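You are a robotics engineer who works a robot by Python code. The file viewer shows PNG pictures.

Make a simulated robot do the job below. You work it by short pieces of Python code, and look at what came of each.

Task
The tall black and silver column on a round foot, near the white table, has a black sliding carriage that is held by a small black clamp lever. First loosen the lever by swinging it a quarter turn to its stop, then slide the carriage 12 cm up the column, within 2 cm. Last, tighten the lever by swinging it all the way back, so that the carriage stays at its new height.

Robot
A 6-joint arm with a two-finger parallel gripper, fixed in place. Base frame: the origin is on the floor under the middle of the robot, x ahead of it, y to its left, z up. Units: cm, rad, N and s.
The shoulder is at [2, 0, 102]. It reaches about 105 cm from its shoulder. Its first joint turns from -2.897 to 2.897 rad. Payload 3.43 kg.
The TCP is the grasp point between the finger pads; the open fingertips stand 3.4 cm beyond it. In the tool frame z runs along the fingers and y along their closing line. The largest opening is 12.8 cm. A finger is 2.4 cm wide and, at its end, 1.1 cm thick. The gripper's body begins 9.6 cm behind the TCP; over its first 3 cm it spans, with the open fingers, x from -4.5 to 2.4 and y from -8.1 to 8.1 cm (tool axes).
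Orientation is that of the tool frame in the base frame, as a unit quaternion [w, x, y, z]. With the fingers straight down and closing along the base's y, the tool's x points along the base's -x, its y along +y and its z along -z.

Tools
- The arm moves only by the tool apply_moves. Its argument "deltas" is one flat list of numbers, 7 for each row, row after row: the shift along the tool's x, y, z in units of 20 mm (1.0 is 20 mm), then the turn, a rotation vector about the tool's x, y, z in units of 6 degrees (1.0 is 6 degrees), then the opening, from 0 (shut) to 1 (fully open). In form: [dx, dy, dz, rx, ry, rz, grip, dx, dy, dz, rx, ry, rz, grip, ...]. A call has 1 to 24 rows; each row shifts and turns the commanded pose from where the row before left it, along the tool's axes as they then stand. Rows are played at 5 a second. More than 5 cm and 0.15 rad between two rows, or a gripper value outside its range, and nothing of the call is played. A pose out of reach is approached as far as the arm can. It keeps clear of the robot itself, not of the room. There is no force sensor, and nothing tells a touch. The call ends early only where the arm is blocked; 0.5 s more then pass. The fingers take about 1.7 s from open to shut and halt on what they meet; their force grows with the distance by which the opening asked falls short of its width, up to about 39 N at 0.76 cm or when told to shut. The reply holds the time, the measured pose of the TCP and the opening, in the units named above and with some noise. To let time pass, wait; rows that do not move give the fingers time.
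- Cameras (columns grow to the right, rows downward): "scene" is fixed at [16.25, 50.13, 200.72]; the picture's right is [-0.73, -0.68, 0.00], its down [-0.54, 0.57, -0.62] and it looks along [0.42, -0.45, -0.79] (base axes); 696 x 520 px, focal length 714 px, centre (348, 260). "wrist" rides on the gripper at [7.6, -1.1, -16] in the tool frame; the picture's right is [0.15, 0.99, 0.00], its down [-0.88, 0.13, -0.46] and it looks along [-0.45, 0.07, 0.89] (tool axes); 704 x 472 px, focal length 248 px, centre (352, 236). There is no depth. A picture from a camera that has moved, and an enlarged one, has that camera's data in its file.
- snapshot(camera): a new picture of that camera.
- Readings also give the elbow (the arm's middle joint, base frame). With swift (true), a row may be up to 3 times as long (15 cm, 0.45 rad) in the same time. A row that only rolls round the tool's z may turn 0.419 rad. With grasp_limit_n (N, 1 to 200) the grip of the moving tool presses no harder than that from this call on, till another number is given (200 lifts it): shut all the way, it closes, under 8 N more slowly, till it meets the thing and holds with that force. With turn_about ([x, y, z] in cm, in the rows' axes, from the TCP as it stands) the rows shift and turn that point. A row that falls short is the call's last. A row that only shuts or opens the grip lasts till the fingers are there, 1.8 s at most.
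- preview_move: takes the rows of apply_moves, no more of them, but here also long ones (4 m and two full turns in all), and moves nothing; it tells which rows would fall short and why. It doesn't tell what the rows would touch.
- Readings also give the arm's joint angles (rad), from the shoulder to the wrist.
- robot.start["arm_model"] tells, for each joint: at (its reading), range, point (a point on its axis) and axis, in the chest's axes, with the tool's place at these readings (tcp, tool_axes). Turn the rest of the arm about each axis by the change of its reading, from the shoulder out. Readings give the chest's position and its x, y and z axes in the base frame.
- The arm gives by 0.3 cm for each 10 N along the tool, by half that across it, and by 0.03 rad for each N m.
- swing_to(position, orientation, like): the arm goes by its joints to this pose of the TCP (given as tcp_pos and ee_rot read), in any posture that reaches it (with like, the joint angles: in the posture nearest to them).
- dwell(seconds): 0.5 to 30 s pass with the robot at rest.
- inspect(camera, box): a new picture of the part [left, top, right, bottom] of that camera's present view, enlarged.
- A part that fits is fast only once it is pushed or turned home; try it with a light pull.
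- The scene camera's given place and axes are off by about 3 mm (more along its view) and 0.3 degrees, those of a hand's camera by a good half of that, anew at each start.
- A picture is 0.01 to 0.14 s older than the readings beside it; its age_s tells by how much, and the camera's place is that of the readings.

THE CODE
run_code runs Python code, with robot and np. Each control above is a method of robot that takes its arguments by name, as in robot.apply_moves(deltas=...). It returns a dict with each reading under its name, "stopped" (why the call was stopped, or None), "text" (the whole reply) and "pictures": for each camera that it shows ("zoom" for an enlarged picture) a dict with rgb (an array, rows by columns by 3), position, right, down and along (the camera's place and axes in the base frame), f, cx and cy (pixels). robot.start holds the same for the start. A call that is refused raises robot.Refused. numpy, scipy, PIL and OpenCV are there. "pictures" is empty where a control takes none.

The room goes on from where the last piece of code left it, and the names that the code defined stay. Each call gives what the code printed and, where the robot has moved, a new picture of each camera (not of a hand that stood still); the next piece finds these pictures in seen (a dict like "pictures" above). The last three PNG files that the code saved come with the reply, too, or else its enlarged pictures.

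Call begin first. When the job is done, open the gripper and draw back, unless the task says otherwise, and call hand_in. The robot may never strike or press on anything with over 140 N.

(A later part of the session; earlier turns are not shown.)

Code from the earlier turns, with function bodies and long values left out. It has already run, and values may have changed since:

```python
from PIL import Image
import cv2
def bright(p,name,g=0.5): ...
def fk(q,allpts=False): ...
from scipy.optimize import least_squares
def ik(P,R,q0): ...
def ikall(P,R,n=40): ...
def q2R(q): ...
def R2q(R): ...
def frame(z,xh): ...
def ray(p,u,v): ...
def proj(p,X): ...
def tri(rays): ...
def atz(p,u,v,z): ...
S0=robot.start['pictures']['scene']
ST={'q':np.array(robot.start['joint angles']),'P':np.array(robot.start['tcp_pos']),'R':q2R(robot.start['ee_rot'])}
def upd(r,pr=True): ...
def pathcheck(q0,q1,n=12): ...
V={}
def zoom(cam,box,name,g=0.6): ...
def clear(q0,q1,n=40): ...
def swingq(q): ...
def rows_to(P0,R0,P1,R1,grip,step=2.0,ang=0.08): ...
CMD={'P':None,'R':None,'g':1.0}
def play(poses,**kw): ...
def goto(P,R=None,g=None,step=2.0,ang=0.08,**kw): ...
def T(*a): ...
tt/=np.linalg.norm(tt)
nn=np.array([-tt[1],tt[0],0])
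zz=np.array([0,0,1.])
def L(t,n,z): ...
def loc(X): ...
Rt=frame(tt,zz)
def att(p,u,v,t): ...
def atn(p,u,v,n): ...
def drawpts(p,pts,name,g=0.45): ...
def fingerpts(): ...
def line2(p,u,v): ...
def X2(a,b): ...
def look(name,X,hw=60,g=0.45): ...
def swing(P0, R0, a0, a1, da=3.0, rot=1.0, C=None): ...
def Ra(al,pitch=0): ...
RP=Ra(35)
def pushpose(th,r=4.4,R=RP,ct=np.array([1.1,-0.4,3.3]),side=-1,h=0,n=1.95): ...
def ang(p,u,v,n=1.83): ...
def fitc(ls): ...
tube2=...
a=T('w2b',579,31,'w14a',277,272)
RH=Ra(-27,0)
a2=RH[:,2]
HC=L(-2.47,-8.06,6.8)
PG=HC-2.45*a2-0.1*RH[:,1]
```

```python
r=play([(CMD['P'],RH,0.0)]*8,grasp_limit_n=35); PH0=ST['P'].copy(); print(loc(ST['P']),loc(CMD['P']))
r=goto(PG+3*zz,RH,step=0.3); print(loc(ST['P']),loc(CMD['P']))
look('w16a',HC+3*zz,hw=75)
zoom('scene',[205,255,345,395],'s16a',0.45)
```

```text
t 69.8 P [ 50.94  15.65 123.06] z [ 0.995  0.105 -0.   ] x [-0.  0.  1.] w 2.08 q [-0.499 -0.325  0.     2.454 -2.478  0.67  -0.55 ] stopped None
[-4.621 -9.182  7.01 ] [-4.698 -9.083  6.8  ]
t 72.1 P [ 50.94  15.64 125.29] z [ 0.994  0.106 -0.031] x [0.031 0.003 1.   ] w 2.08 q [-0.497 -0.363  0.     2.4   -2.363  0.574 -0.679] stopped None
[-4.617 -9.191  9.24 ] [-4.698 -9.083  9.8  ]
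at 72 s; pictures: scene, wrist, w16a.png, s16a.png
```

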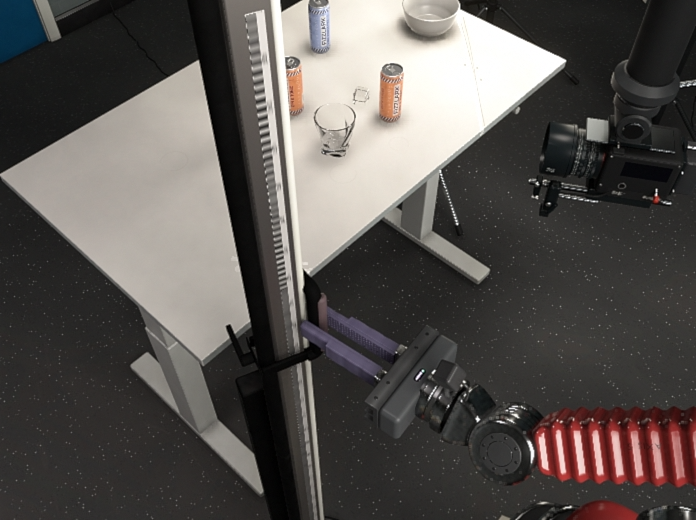

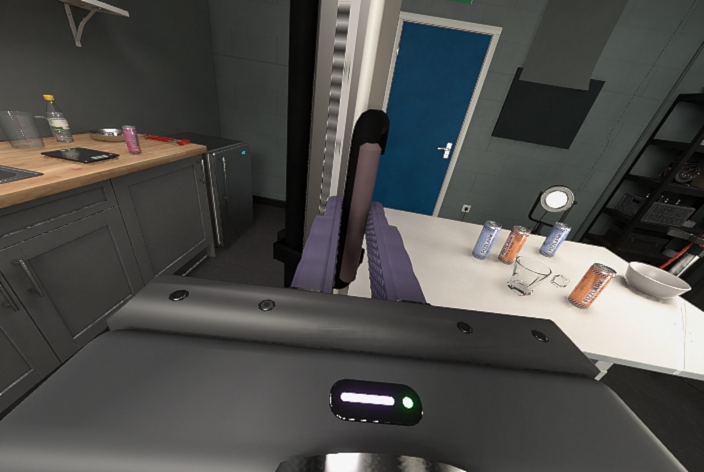

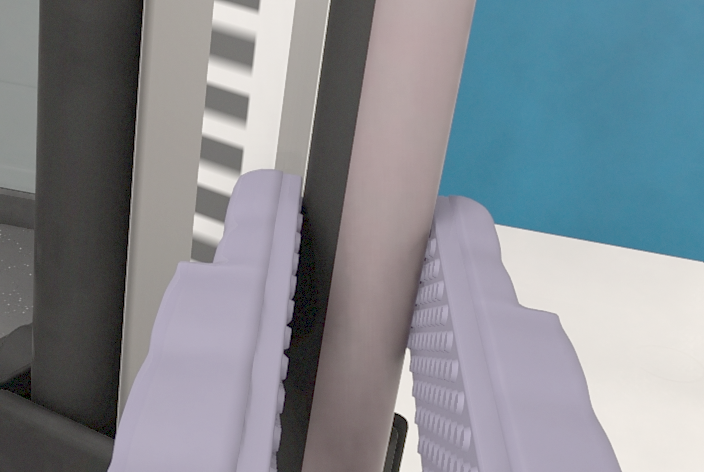

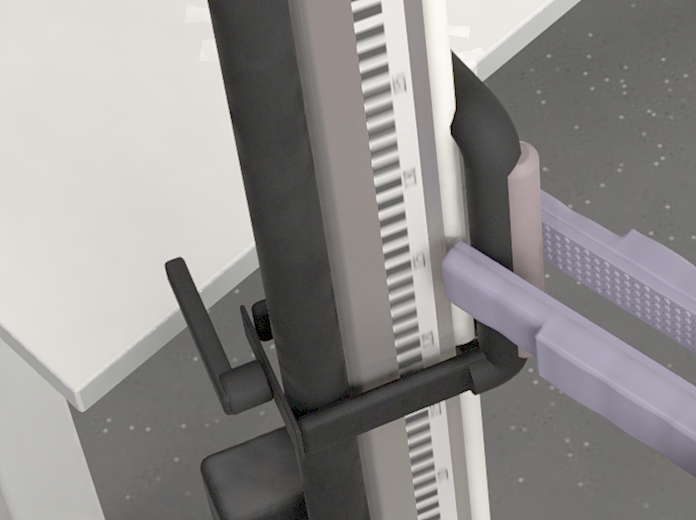

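```python
X0=atz(V['s11a'],315,195,117.0)
def rise(p,u,v):
    f=lambda h: proj(p,X0+h[0]*zz)-np.array([u,v]); s=least_squares(f,[5.]); return round(s.x[0],2),s.fun
print(rise(V['s13a'],313,186),rise(V['s16a'],243,305))
r=goto(PG+12.3*zz,RH,step=0.45); print(loc(ST['P']),loc(CMD['P']),ST['P'][2]-PH0[2])
p=zoom('scene',[195,200,335,340],'s17a',0.45); print(proj(p,X0+12*zz))
```

```text
(np.float64(0.46), array([ 0.098, -0.02 ])) (np.float64(2.65), array([-0.939,  0.196]))
t 76.6 P [ 50.86  15.69 134.75] z [ 0.994  0.11  -0.028] x [0.028 0.002 1.   ] w 2.08 q [-0.497 -0.426  0.     2.206 -1.979  0.426 -1.115] stopped None
[-4.71  -9.173 18.7  ] [-4.698 -9.083 19.1  ] 11.689999999999998
[247.706 358.468]
at 77 s; pictures: scene, wrist, s17a.png
```

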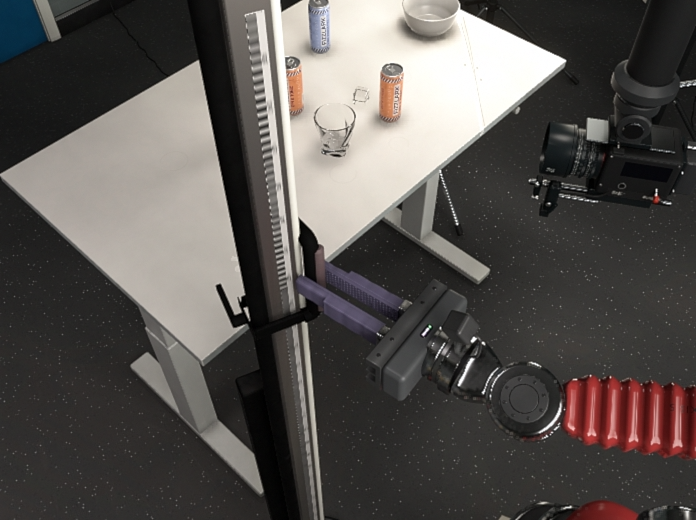

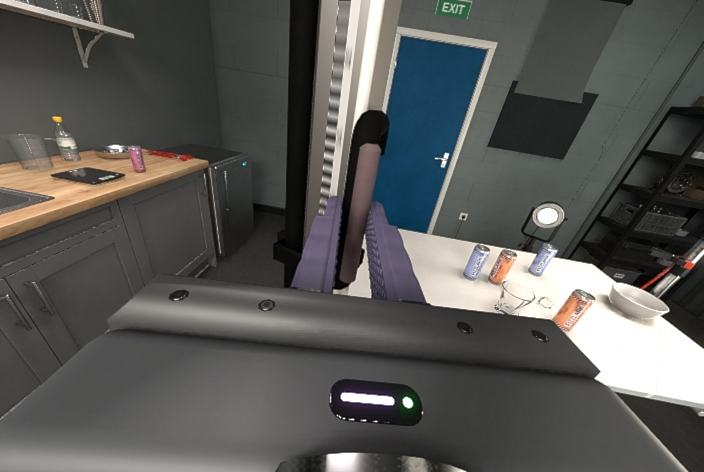

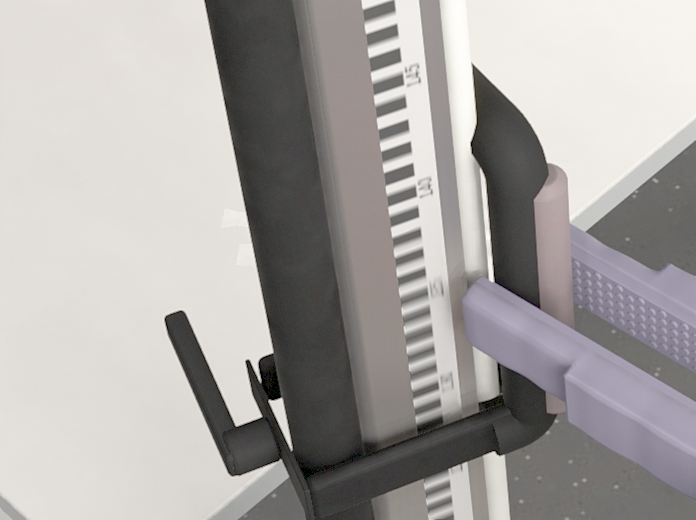

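```python
print(rise(V['s17a'],247,360))
r=goto(PG+11.75*zz,RH,step=0.3)
r=play([(CMD['P'],RH,3.6/12.8)]*5)
r=goto(CMD['P']-6*a2,step=0.8)
zoom('scene',[195,200,335,340],'s18a',0.45)
for P,R in [(L(-13,-8,18),Rt),(L(-12,5,16),Ra(15)),(L(-4,9,15),RP)]:
    q,e=ik(P,R,ST['q']); print(q,round(e,3))
r=goto(L(-13,-8,18),Rt,ang=0.06)
r=goto(L(-12,5,16),Ra(15),g=0.0)
r=goto(L(-3,8,14),RP)
look('w18a',L(2.5,1,12),hw=75)
zoom('scene',[195,200,335,340],'s18b',0.45)
```

```text
(np.float64(11.92), array([ 0.983, -0.205]))
t 77.2 P [ 50.86  15.69 134.75] z [ 0.994  0.109 -0.023] x [0.023 0.003 1.   ] w 2.08 q [-0.496 -0.426  0.     2.21  -2.005  0.429 -1.089] stopped None
t 78.8 P [ 50.92  15.77 134.76] z [0.994 0.106 0.   ] x [ 0.    -0.001  1.   ] w 3.56 q [-0.499 -0.422  0.     2.222 -2.073  0.452 -1.023] stopped None
t 80.8 P [ 45.01  15.02 134.64] z [0.995 0.103 0.   ] x [ 0.    -0.001  1.   ] w 3.56 q [-0.602 -0.576  0.     2.316 -1.873  0.522 -1.225] stopped None
[-1.007 -0.241  0.     2.099 -1.627  1.383 -1.278] 0.0
[-1.044  0.254  0.     1.602 -1.542  1.669 -1.284] 0.0
[-0.902  0.657  0.     1.014 -1.539  1.878 -1.466] 0.0
t 82.9 P [ 43.61  19.68 134.12] z [ 0.931 -0.366 -0.002] x [ 0.001 -0.002  1.   ] w 3.56 q [-1.007 -0.239  0.     2.091 -1.623  1.386 -1.281] stopped None
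t 84.7 P [ 49.3   31.46 132.08] z [ 0.806 -0.591 -0.004] x [0.006 0.001 1.   ] w 0.01 q [-1.042  0.253  0.     1.599 -1.538  1.67  -1.292] stopped None
t 86.2 P [ 58.86  31.08 130.01] z [ 0.557 -0.831 -0.002] x [ 0.002 -0.001  1.   ] w 0.01 q [-0.881  0.637  0.     1.068 -1.529  1.857 -1.431] stopped None
at 86 s; pictures: scene, wrist, s18a.png, w18a.png, s18b.png
```

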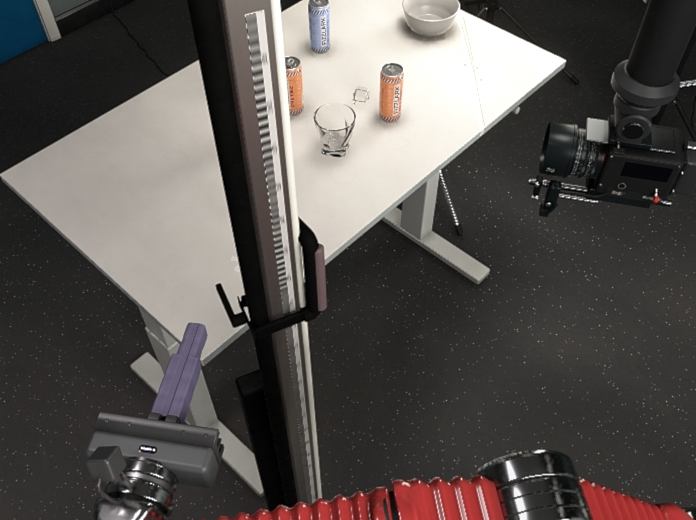

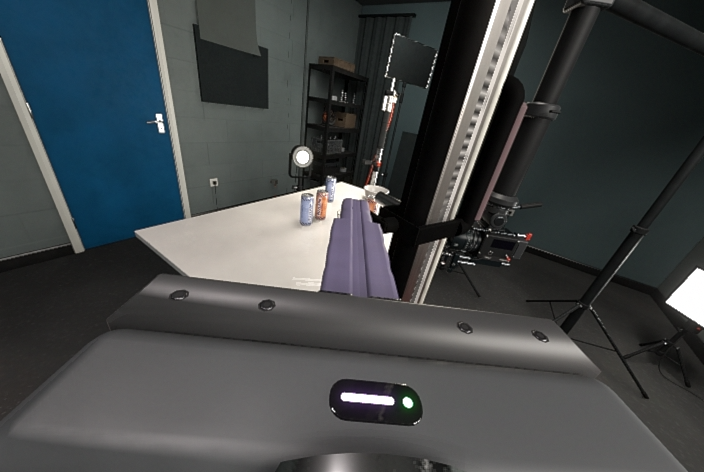

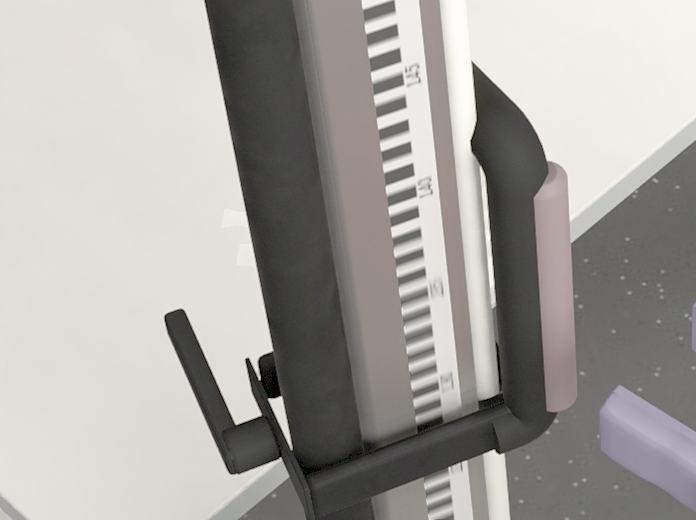

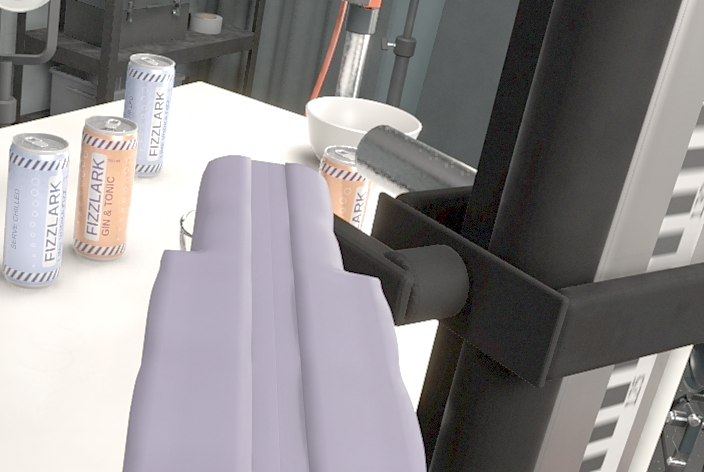

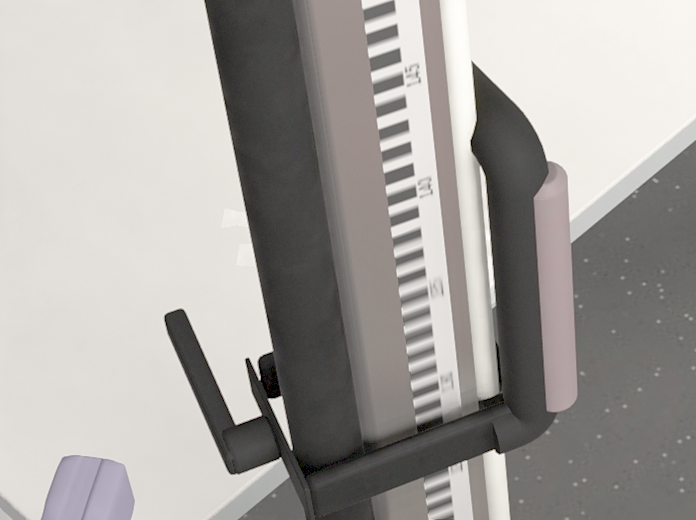

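```python
print(rise(V['s18b'],247,358), atn(V['w18a'],563,295,0), atn(V['w18a'],380,193,0))
H=11.95; CT=np.array([-1.2,1.15,1.4])
def hook(th,r=4.5): return pushpose(th,r=r,ct=CT,side=1,h=H,n=1.95)
for th in (100,90,45,0):
    q,e=ik(hook(th),RP,ST['q']); print(th,loc(hook(th)),q,round(e,3),clear(q,q,1))
r=goto(hook(90)+1.5*zz+3*nn,RP,step=1.2)
r=goto(hook(90)+1.0*zz,RP,step=0.6); print(loc(ST['P']),loc(CMD['P']))
zoom('scene',[195,250,295,350],'s19a',0.45)
r=play([(hook(th),RP,0.0) for th in np.arange(99,44,-3.0)]); print(loc(ST['P']),loc(CMD['P']))
zoom('scene',[195,250,295,350],'s19b',0.45)
look('w19a',L(2,1,10))
```

```text
(np.float64(12.03), array([ 0.583, -0.122])) [-2.637  0.    12.83 ] [ 2.994  0.    12.785]
100 [ 3.858  3.695 14.424] [-0.763  0.589  0.     1.141 -1.544  1.739 -1.41 ] 0.0 (np.float64(3.7), np.float64(126.0), np.float64(58.3))
90 [ 4.013  3.695 13.65 ] [-0.761  0.593  0.     1.154 -1.541  1.737 -1.393] 0.0 (np.float64(3.8), np.float64(125.2), np.float64(58.4))
45 [ 3.048  3.695 10.322] [-0.774  0.592  0.     1.238 -1.524  1.746 -1.308] 0.0 (np.float64(2.9), np.float64(121.9), np.float64(57.9))
0 [0.013 3.695 8.65 ] [-0.817  0.568  0.     1.32  -1.5    1.784 -1.246] 0.0 (np.float64(0.7), np.float64(120.2), np.float64(56.1))
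t 87.9 P [ 64.88  27.4  131.06] z [ 0.558 -0.83  -0.001] x [0.002 0.001 1.   ] w 0.01 q [-0.778  0.679  0.     0.972 -1.555  1.756 -1.491] stopped None
t 89.6 P [ 63.82  24.5  130.64] z [ 0.56  -0.829 -0.   ] x [-0.  0.  1.] w 0.01 q [-0.759  0.588  0.     1.134 -1.546  1.733 -1.419] stopped None
[ 4.222  3.703 14.59 ] [ 4.013  3.695 14.65 ]
t 93.6 P [ 62.92  24.84 126.33] z [ 0.565 -0.825  0.001] x [-0.001  0.001  1.   ] w 0.01 q [-0.771  0.588  0.     1.243 -1.527  1.74  -1.307] stopped None
[ 3.26   3.697 10.28 ] [ 3.048  3.695 10.322]
at 94 s; pictures: scene, wrist, s19a.png, s19b.png, w19a.png
```

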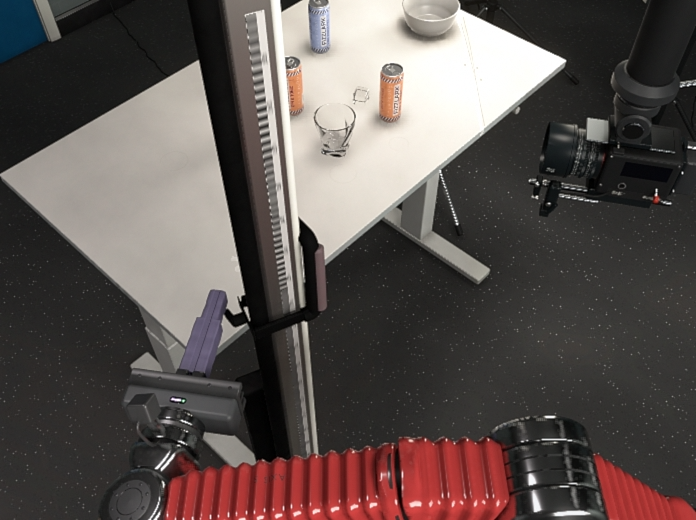

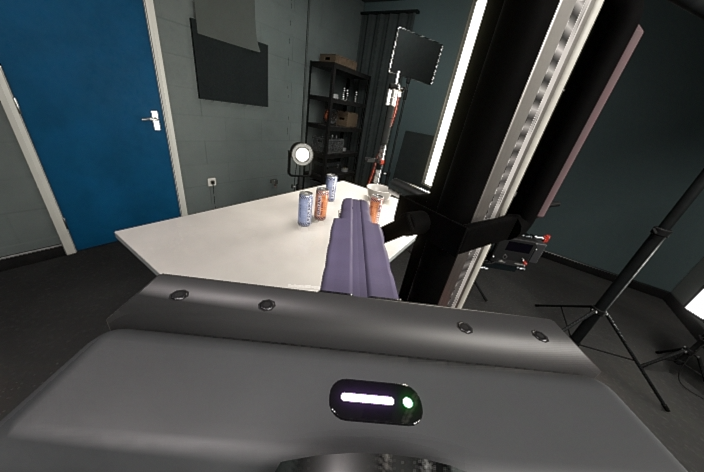

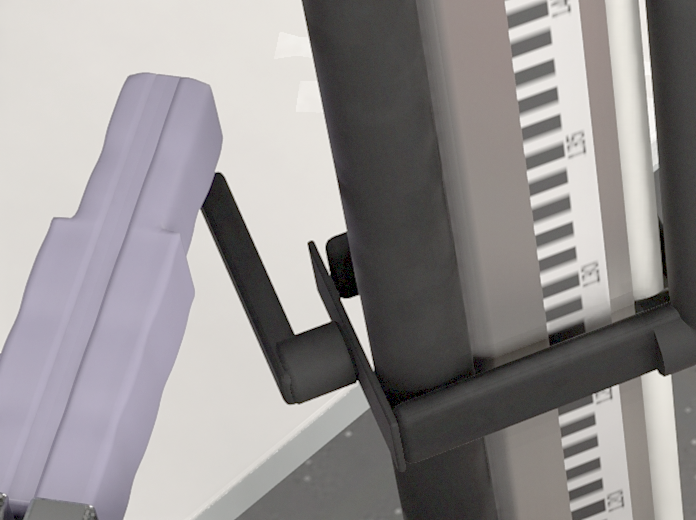

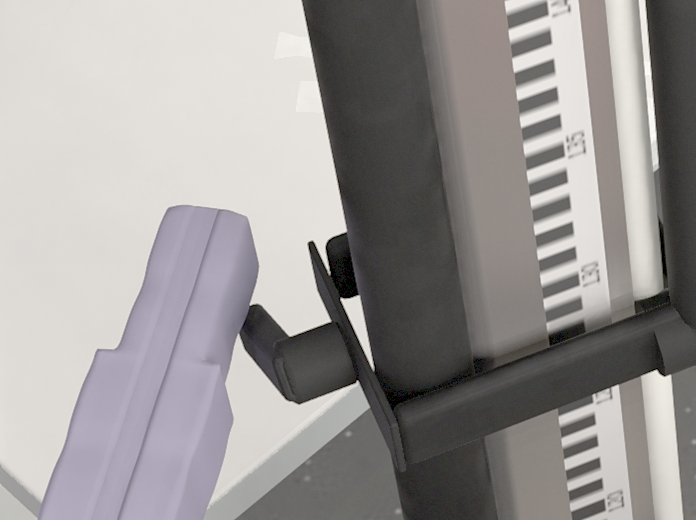

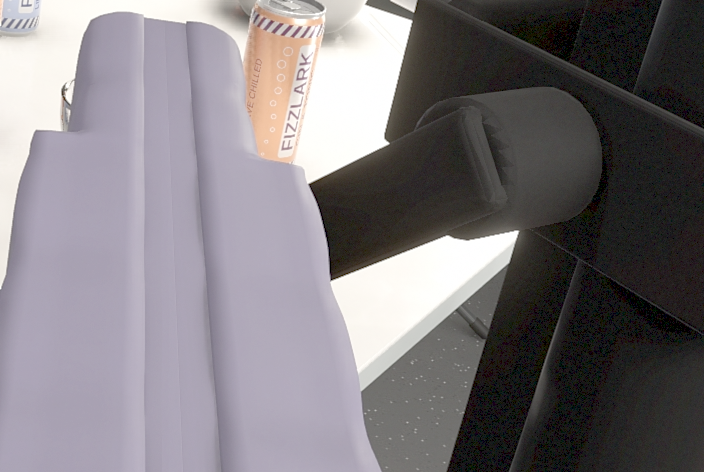

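```python
r=play([(hook(th),RP,0.0) for th in np.arange(42,2,-3.0)]); print(loc(ST['P']),loc(CMD['P']))
zoom('scene',[195,270,295,370],'s20a',0.45)
r=play([(hook(th),RP,0.0) for th in (1.5,0,-1.5)]); print(loc(ST['P']),loc(CMD['P']))
zoom('scene',[195,270,295,370],'s20b',0.45)
look('w20a',L(0,1,9),hw=75)
```

```text
t 96.7 P [ 60.39  25.88 124.69] z [ 0.566 -0.825 -0.002] x [ 0.001 -0.002  1.   ] w 0.01 q [-0.812  0.567  0.     1.318 -1.504  1.772 -1.25 ] stopped None
[0.525 3.759 8.64 ] [0.248 3.695 8.682]
t 97.6 P [ 60.15  26.08 124.66] z [ 0.563 -0.826 -0.003] x [ 0.002 -0.003  1.   ] w 0.01 q [-0.817  0.562  0.     1.325 -1.499  1.775 -1.246] stopped None
[0.229 3.86  8.61 ] [-0.105  3.695  8.638]
at 98 s; pictures: scene, wrist, s20a.png, s20b.png, w20a.png
```

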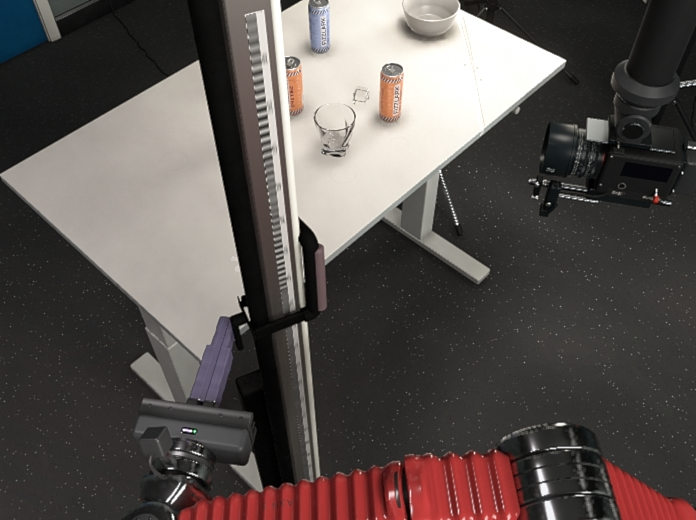

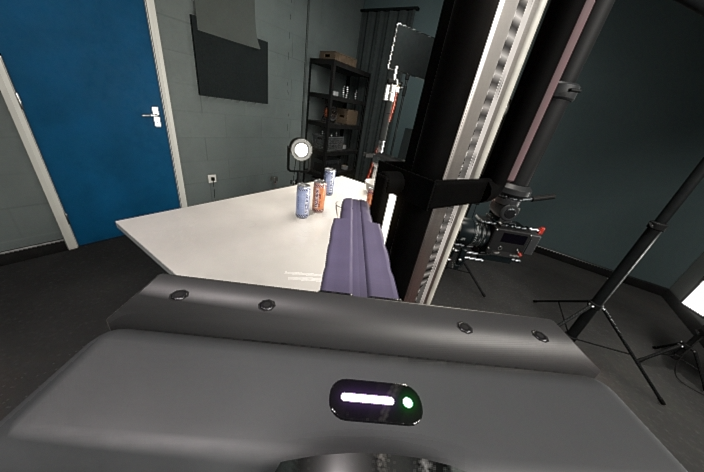

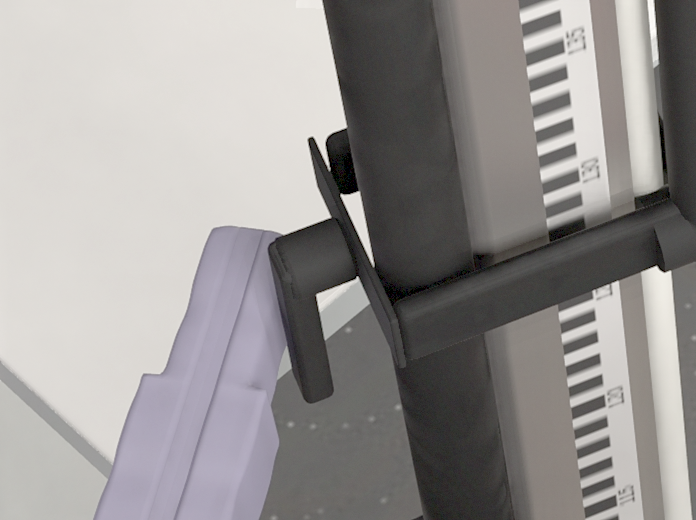

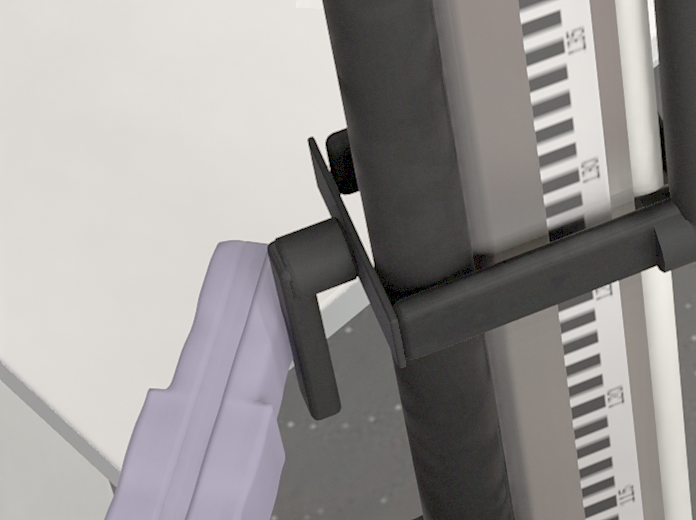

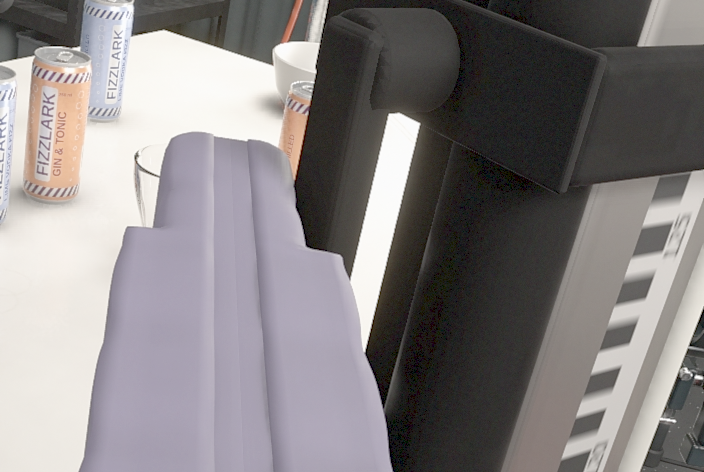

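```python
Xt=atz(V['s1a'],207,497,110.15); print('expected tip',proj(V['s20b'],Xt+12.03*zz))
for k,th in enumerate((-3.5,-5.5)):
    r=play([(hook(th+1),RP,0.0),(hook(th),RP,0.0)]); print(th,loc(ST['P']),loc(CMD['P']))
    zoom('scene',[195,270,295,370],'s21%d'%k,0.45)
ims=[V[k]['rgb'][200:460,220:420].copy() for k in ('s20a','s20b','s210','s211')]
im=(255*(np.hstack(ims)/255.)**.45).astype(np.uint8); im=cv2.resize(im,None,fx=1.6,fy=1.6); im[int(219*1.6),::4]=(255,0,0)
Image.fromarray(im).save('a.png')
```

```text
expected tip [327.425 416.057]
t 98.1 P [ 60.13  26.09 124.66] z [ 0.565 -0.825 -0.004] x [ 0.004 -0.002  1.   ] w 0.01 q [-0.817  0.562  0.     1.326 -1.499  1.775 -1.246] stopped None
-3.5 [0.207 3.862 8.61 ] [-0.263  3.695  8.628]
t 98.6 P [ 60.07  26.02 124.6 ] z [ 0.567 -0.824 -0.003] x [ 0.003 -0.001  1.   ] w 0.01 q [-0.819  0.559  0.     1.332 -1.501  1.773 -1.244] stopped None
-5.5 [0.176 3.775 8.55 ] [-0.421  3.695  8.623]
at 99 s; pictures: scene, wrist, s210.png, s211.png, a.png
```

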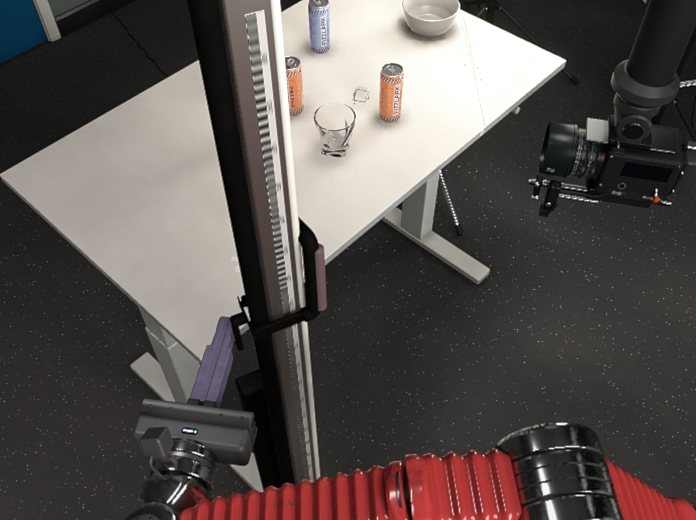

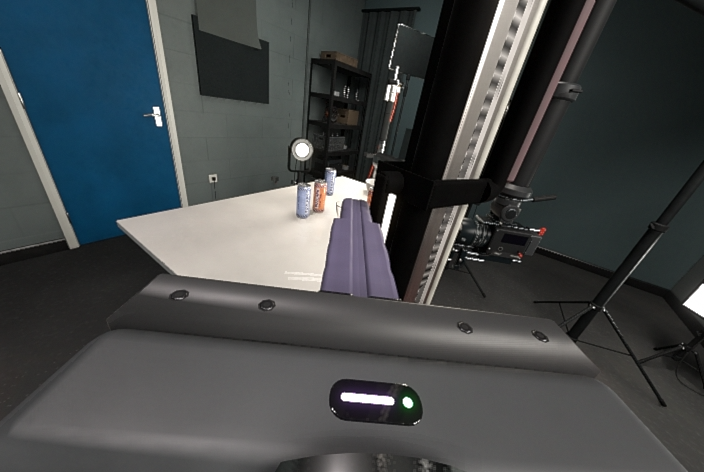

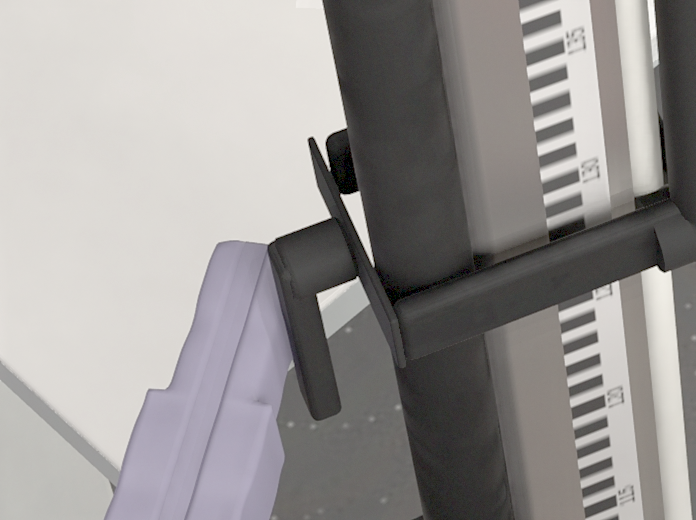

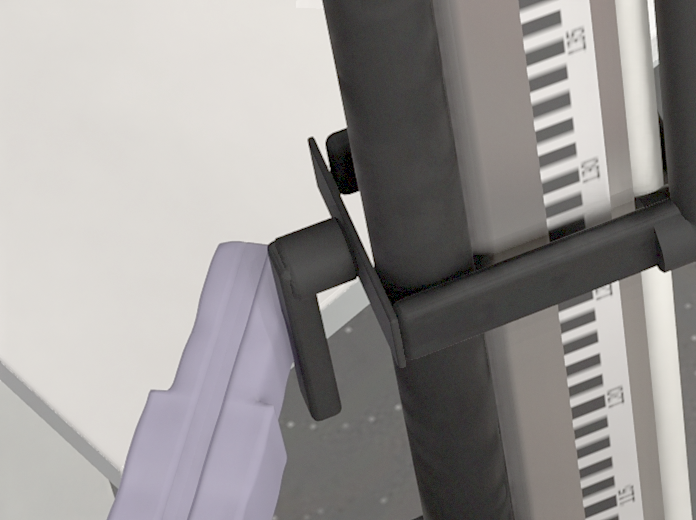

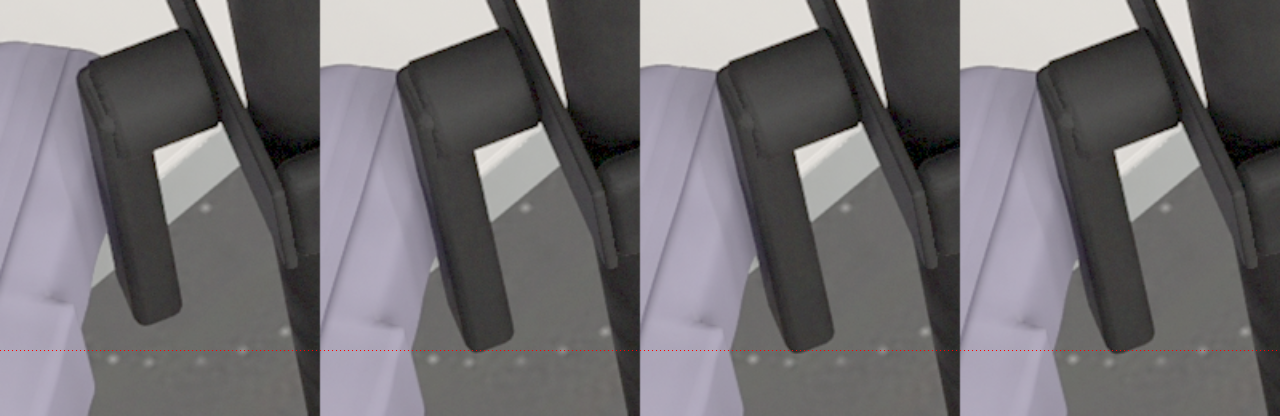

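```python
r=goto(CMD['P']+1.3*tt+0.3*nn,step=0.35)
r=goto(CMD['P']+4*nn,step=0.8)
r=goto(L(-12,14,9),Ra(25),step=1.5)
r=goto(L(-15,12,10),Ra(20),g=1.0); r=upd(robot.dwell(seconds=4))
p=zoom('scene',[195,270,295,370],'s22a',0.45)
look('w22a',L(0,-2,11),hw=80)
print(rise(V['s211'],311,137))
a=cv2.absdiff(S0['rgb'],robot.snapshot(camera='scene')['pictures']['scene']['rgb']); Image.fromarray(np.clip(a.astype(int)*3,0,255).astype(np.uint8)).save('d.png')
```

```text
t 99.8 P [ 60.95  25.8  124.68] z [ 0.559 -0.829  0.001] x [-0.001  0.001  1.   ] w 0.01 q [-0.805  0.579  0.     1.299 -1.506  1.772 -1.258] stopped None
t 101.3 P [ 62.25  29.53 124.65] z [ 0.559 -0.829 -0.001] x [ 0.001 -0.001  1.   ] w 0.01 q [-0.829  0.688  0.     1.119 -1.515  1.799 -1.332] stopped None
t 103.7 P [ 52.58  39.89 125.01] z [ 0.693 -0.721  0.001] x [0.001 0.003 1.   ] w 0.01 q [-1.052  0.637  0.     1.194 -1.497  1.848 -1.304] stopped None
t 105.0 P [ 48.99  39.12 126.1 ] z [ 0.752 -0.659 -0.   ] x [-0.  0.  1.] w 7.92 q [-1.103  0.506  0.     1.381 -1.491  1.81  -1.244] stopped None
t 109.0 P [ 48.94  39.12 126.14] z [ 0.754 -0.657  0.   ] x [-0.  0.  1.] w 12.77 q [-1.103  0.508  0.     1.379 -1.491  1.81  -1.246] stopped None
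(np.float64(12.04), array([ 0.389, -0.081]))
at 109 s; pictures: scene, wrist, s22a.png, w22a.png, d.png
```

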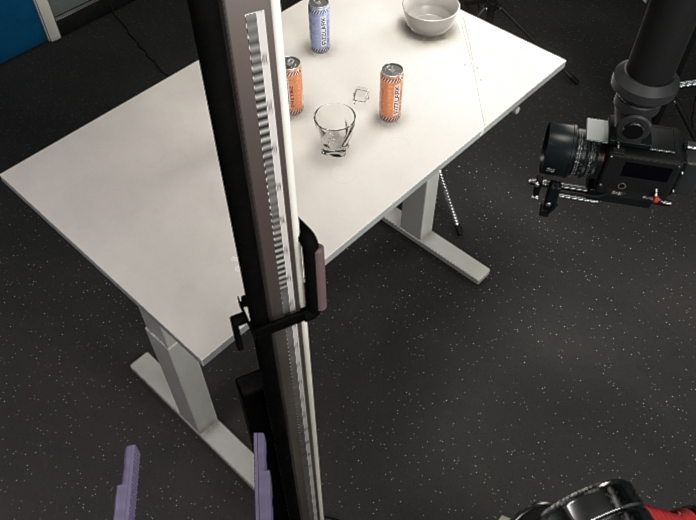

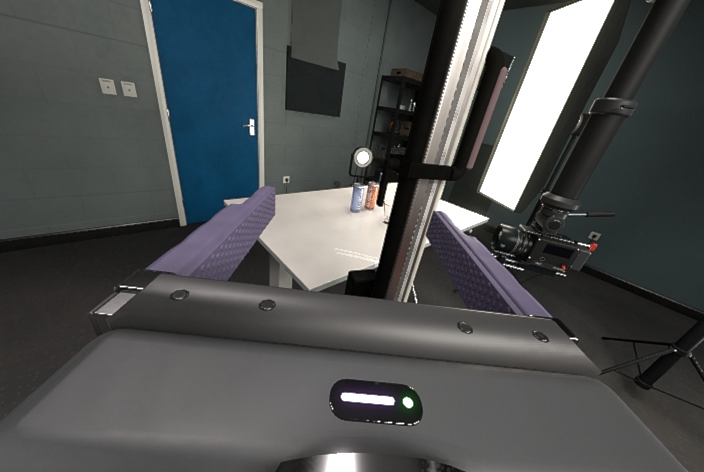

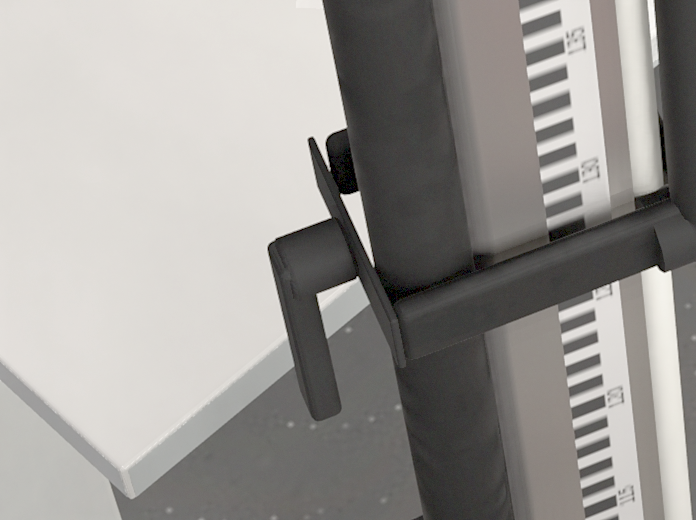

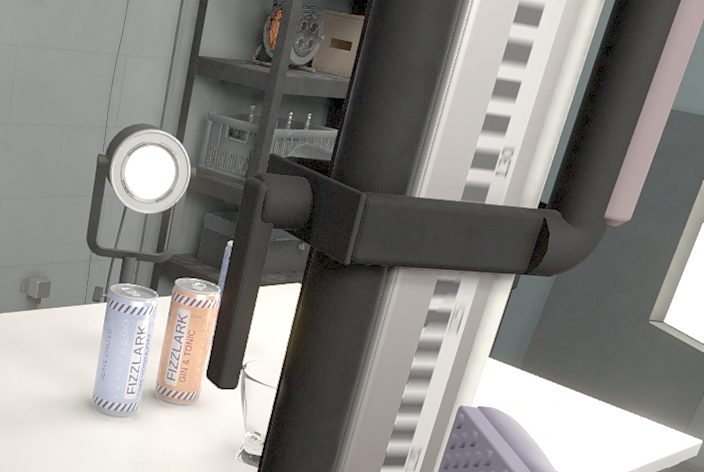

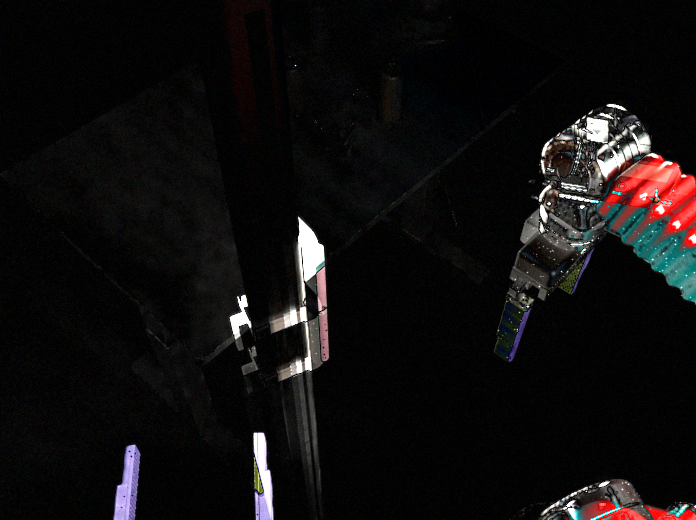

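Request:
hand_in()

```text
Handed in.
```

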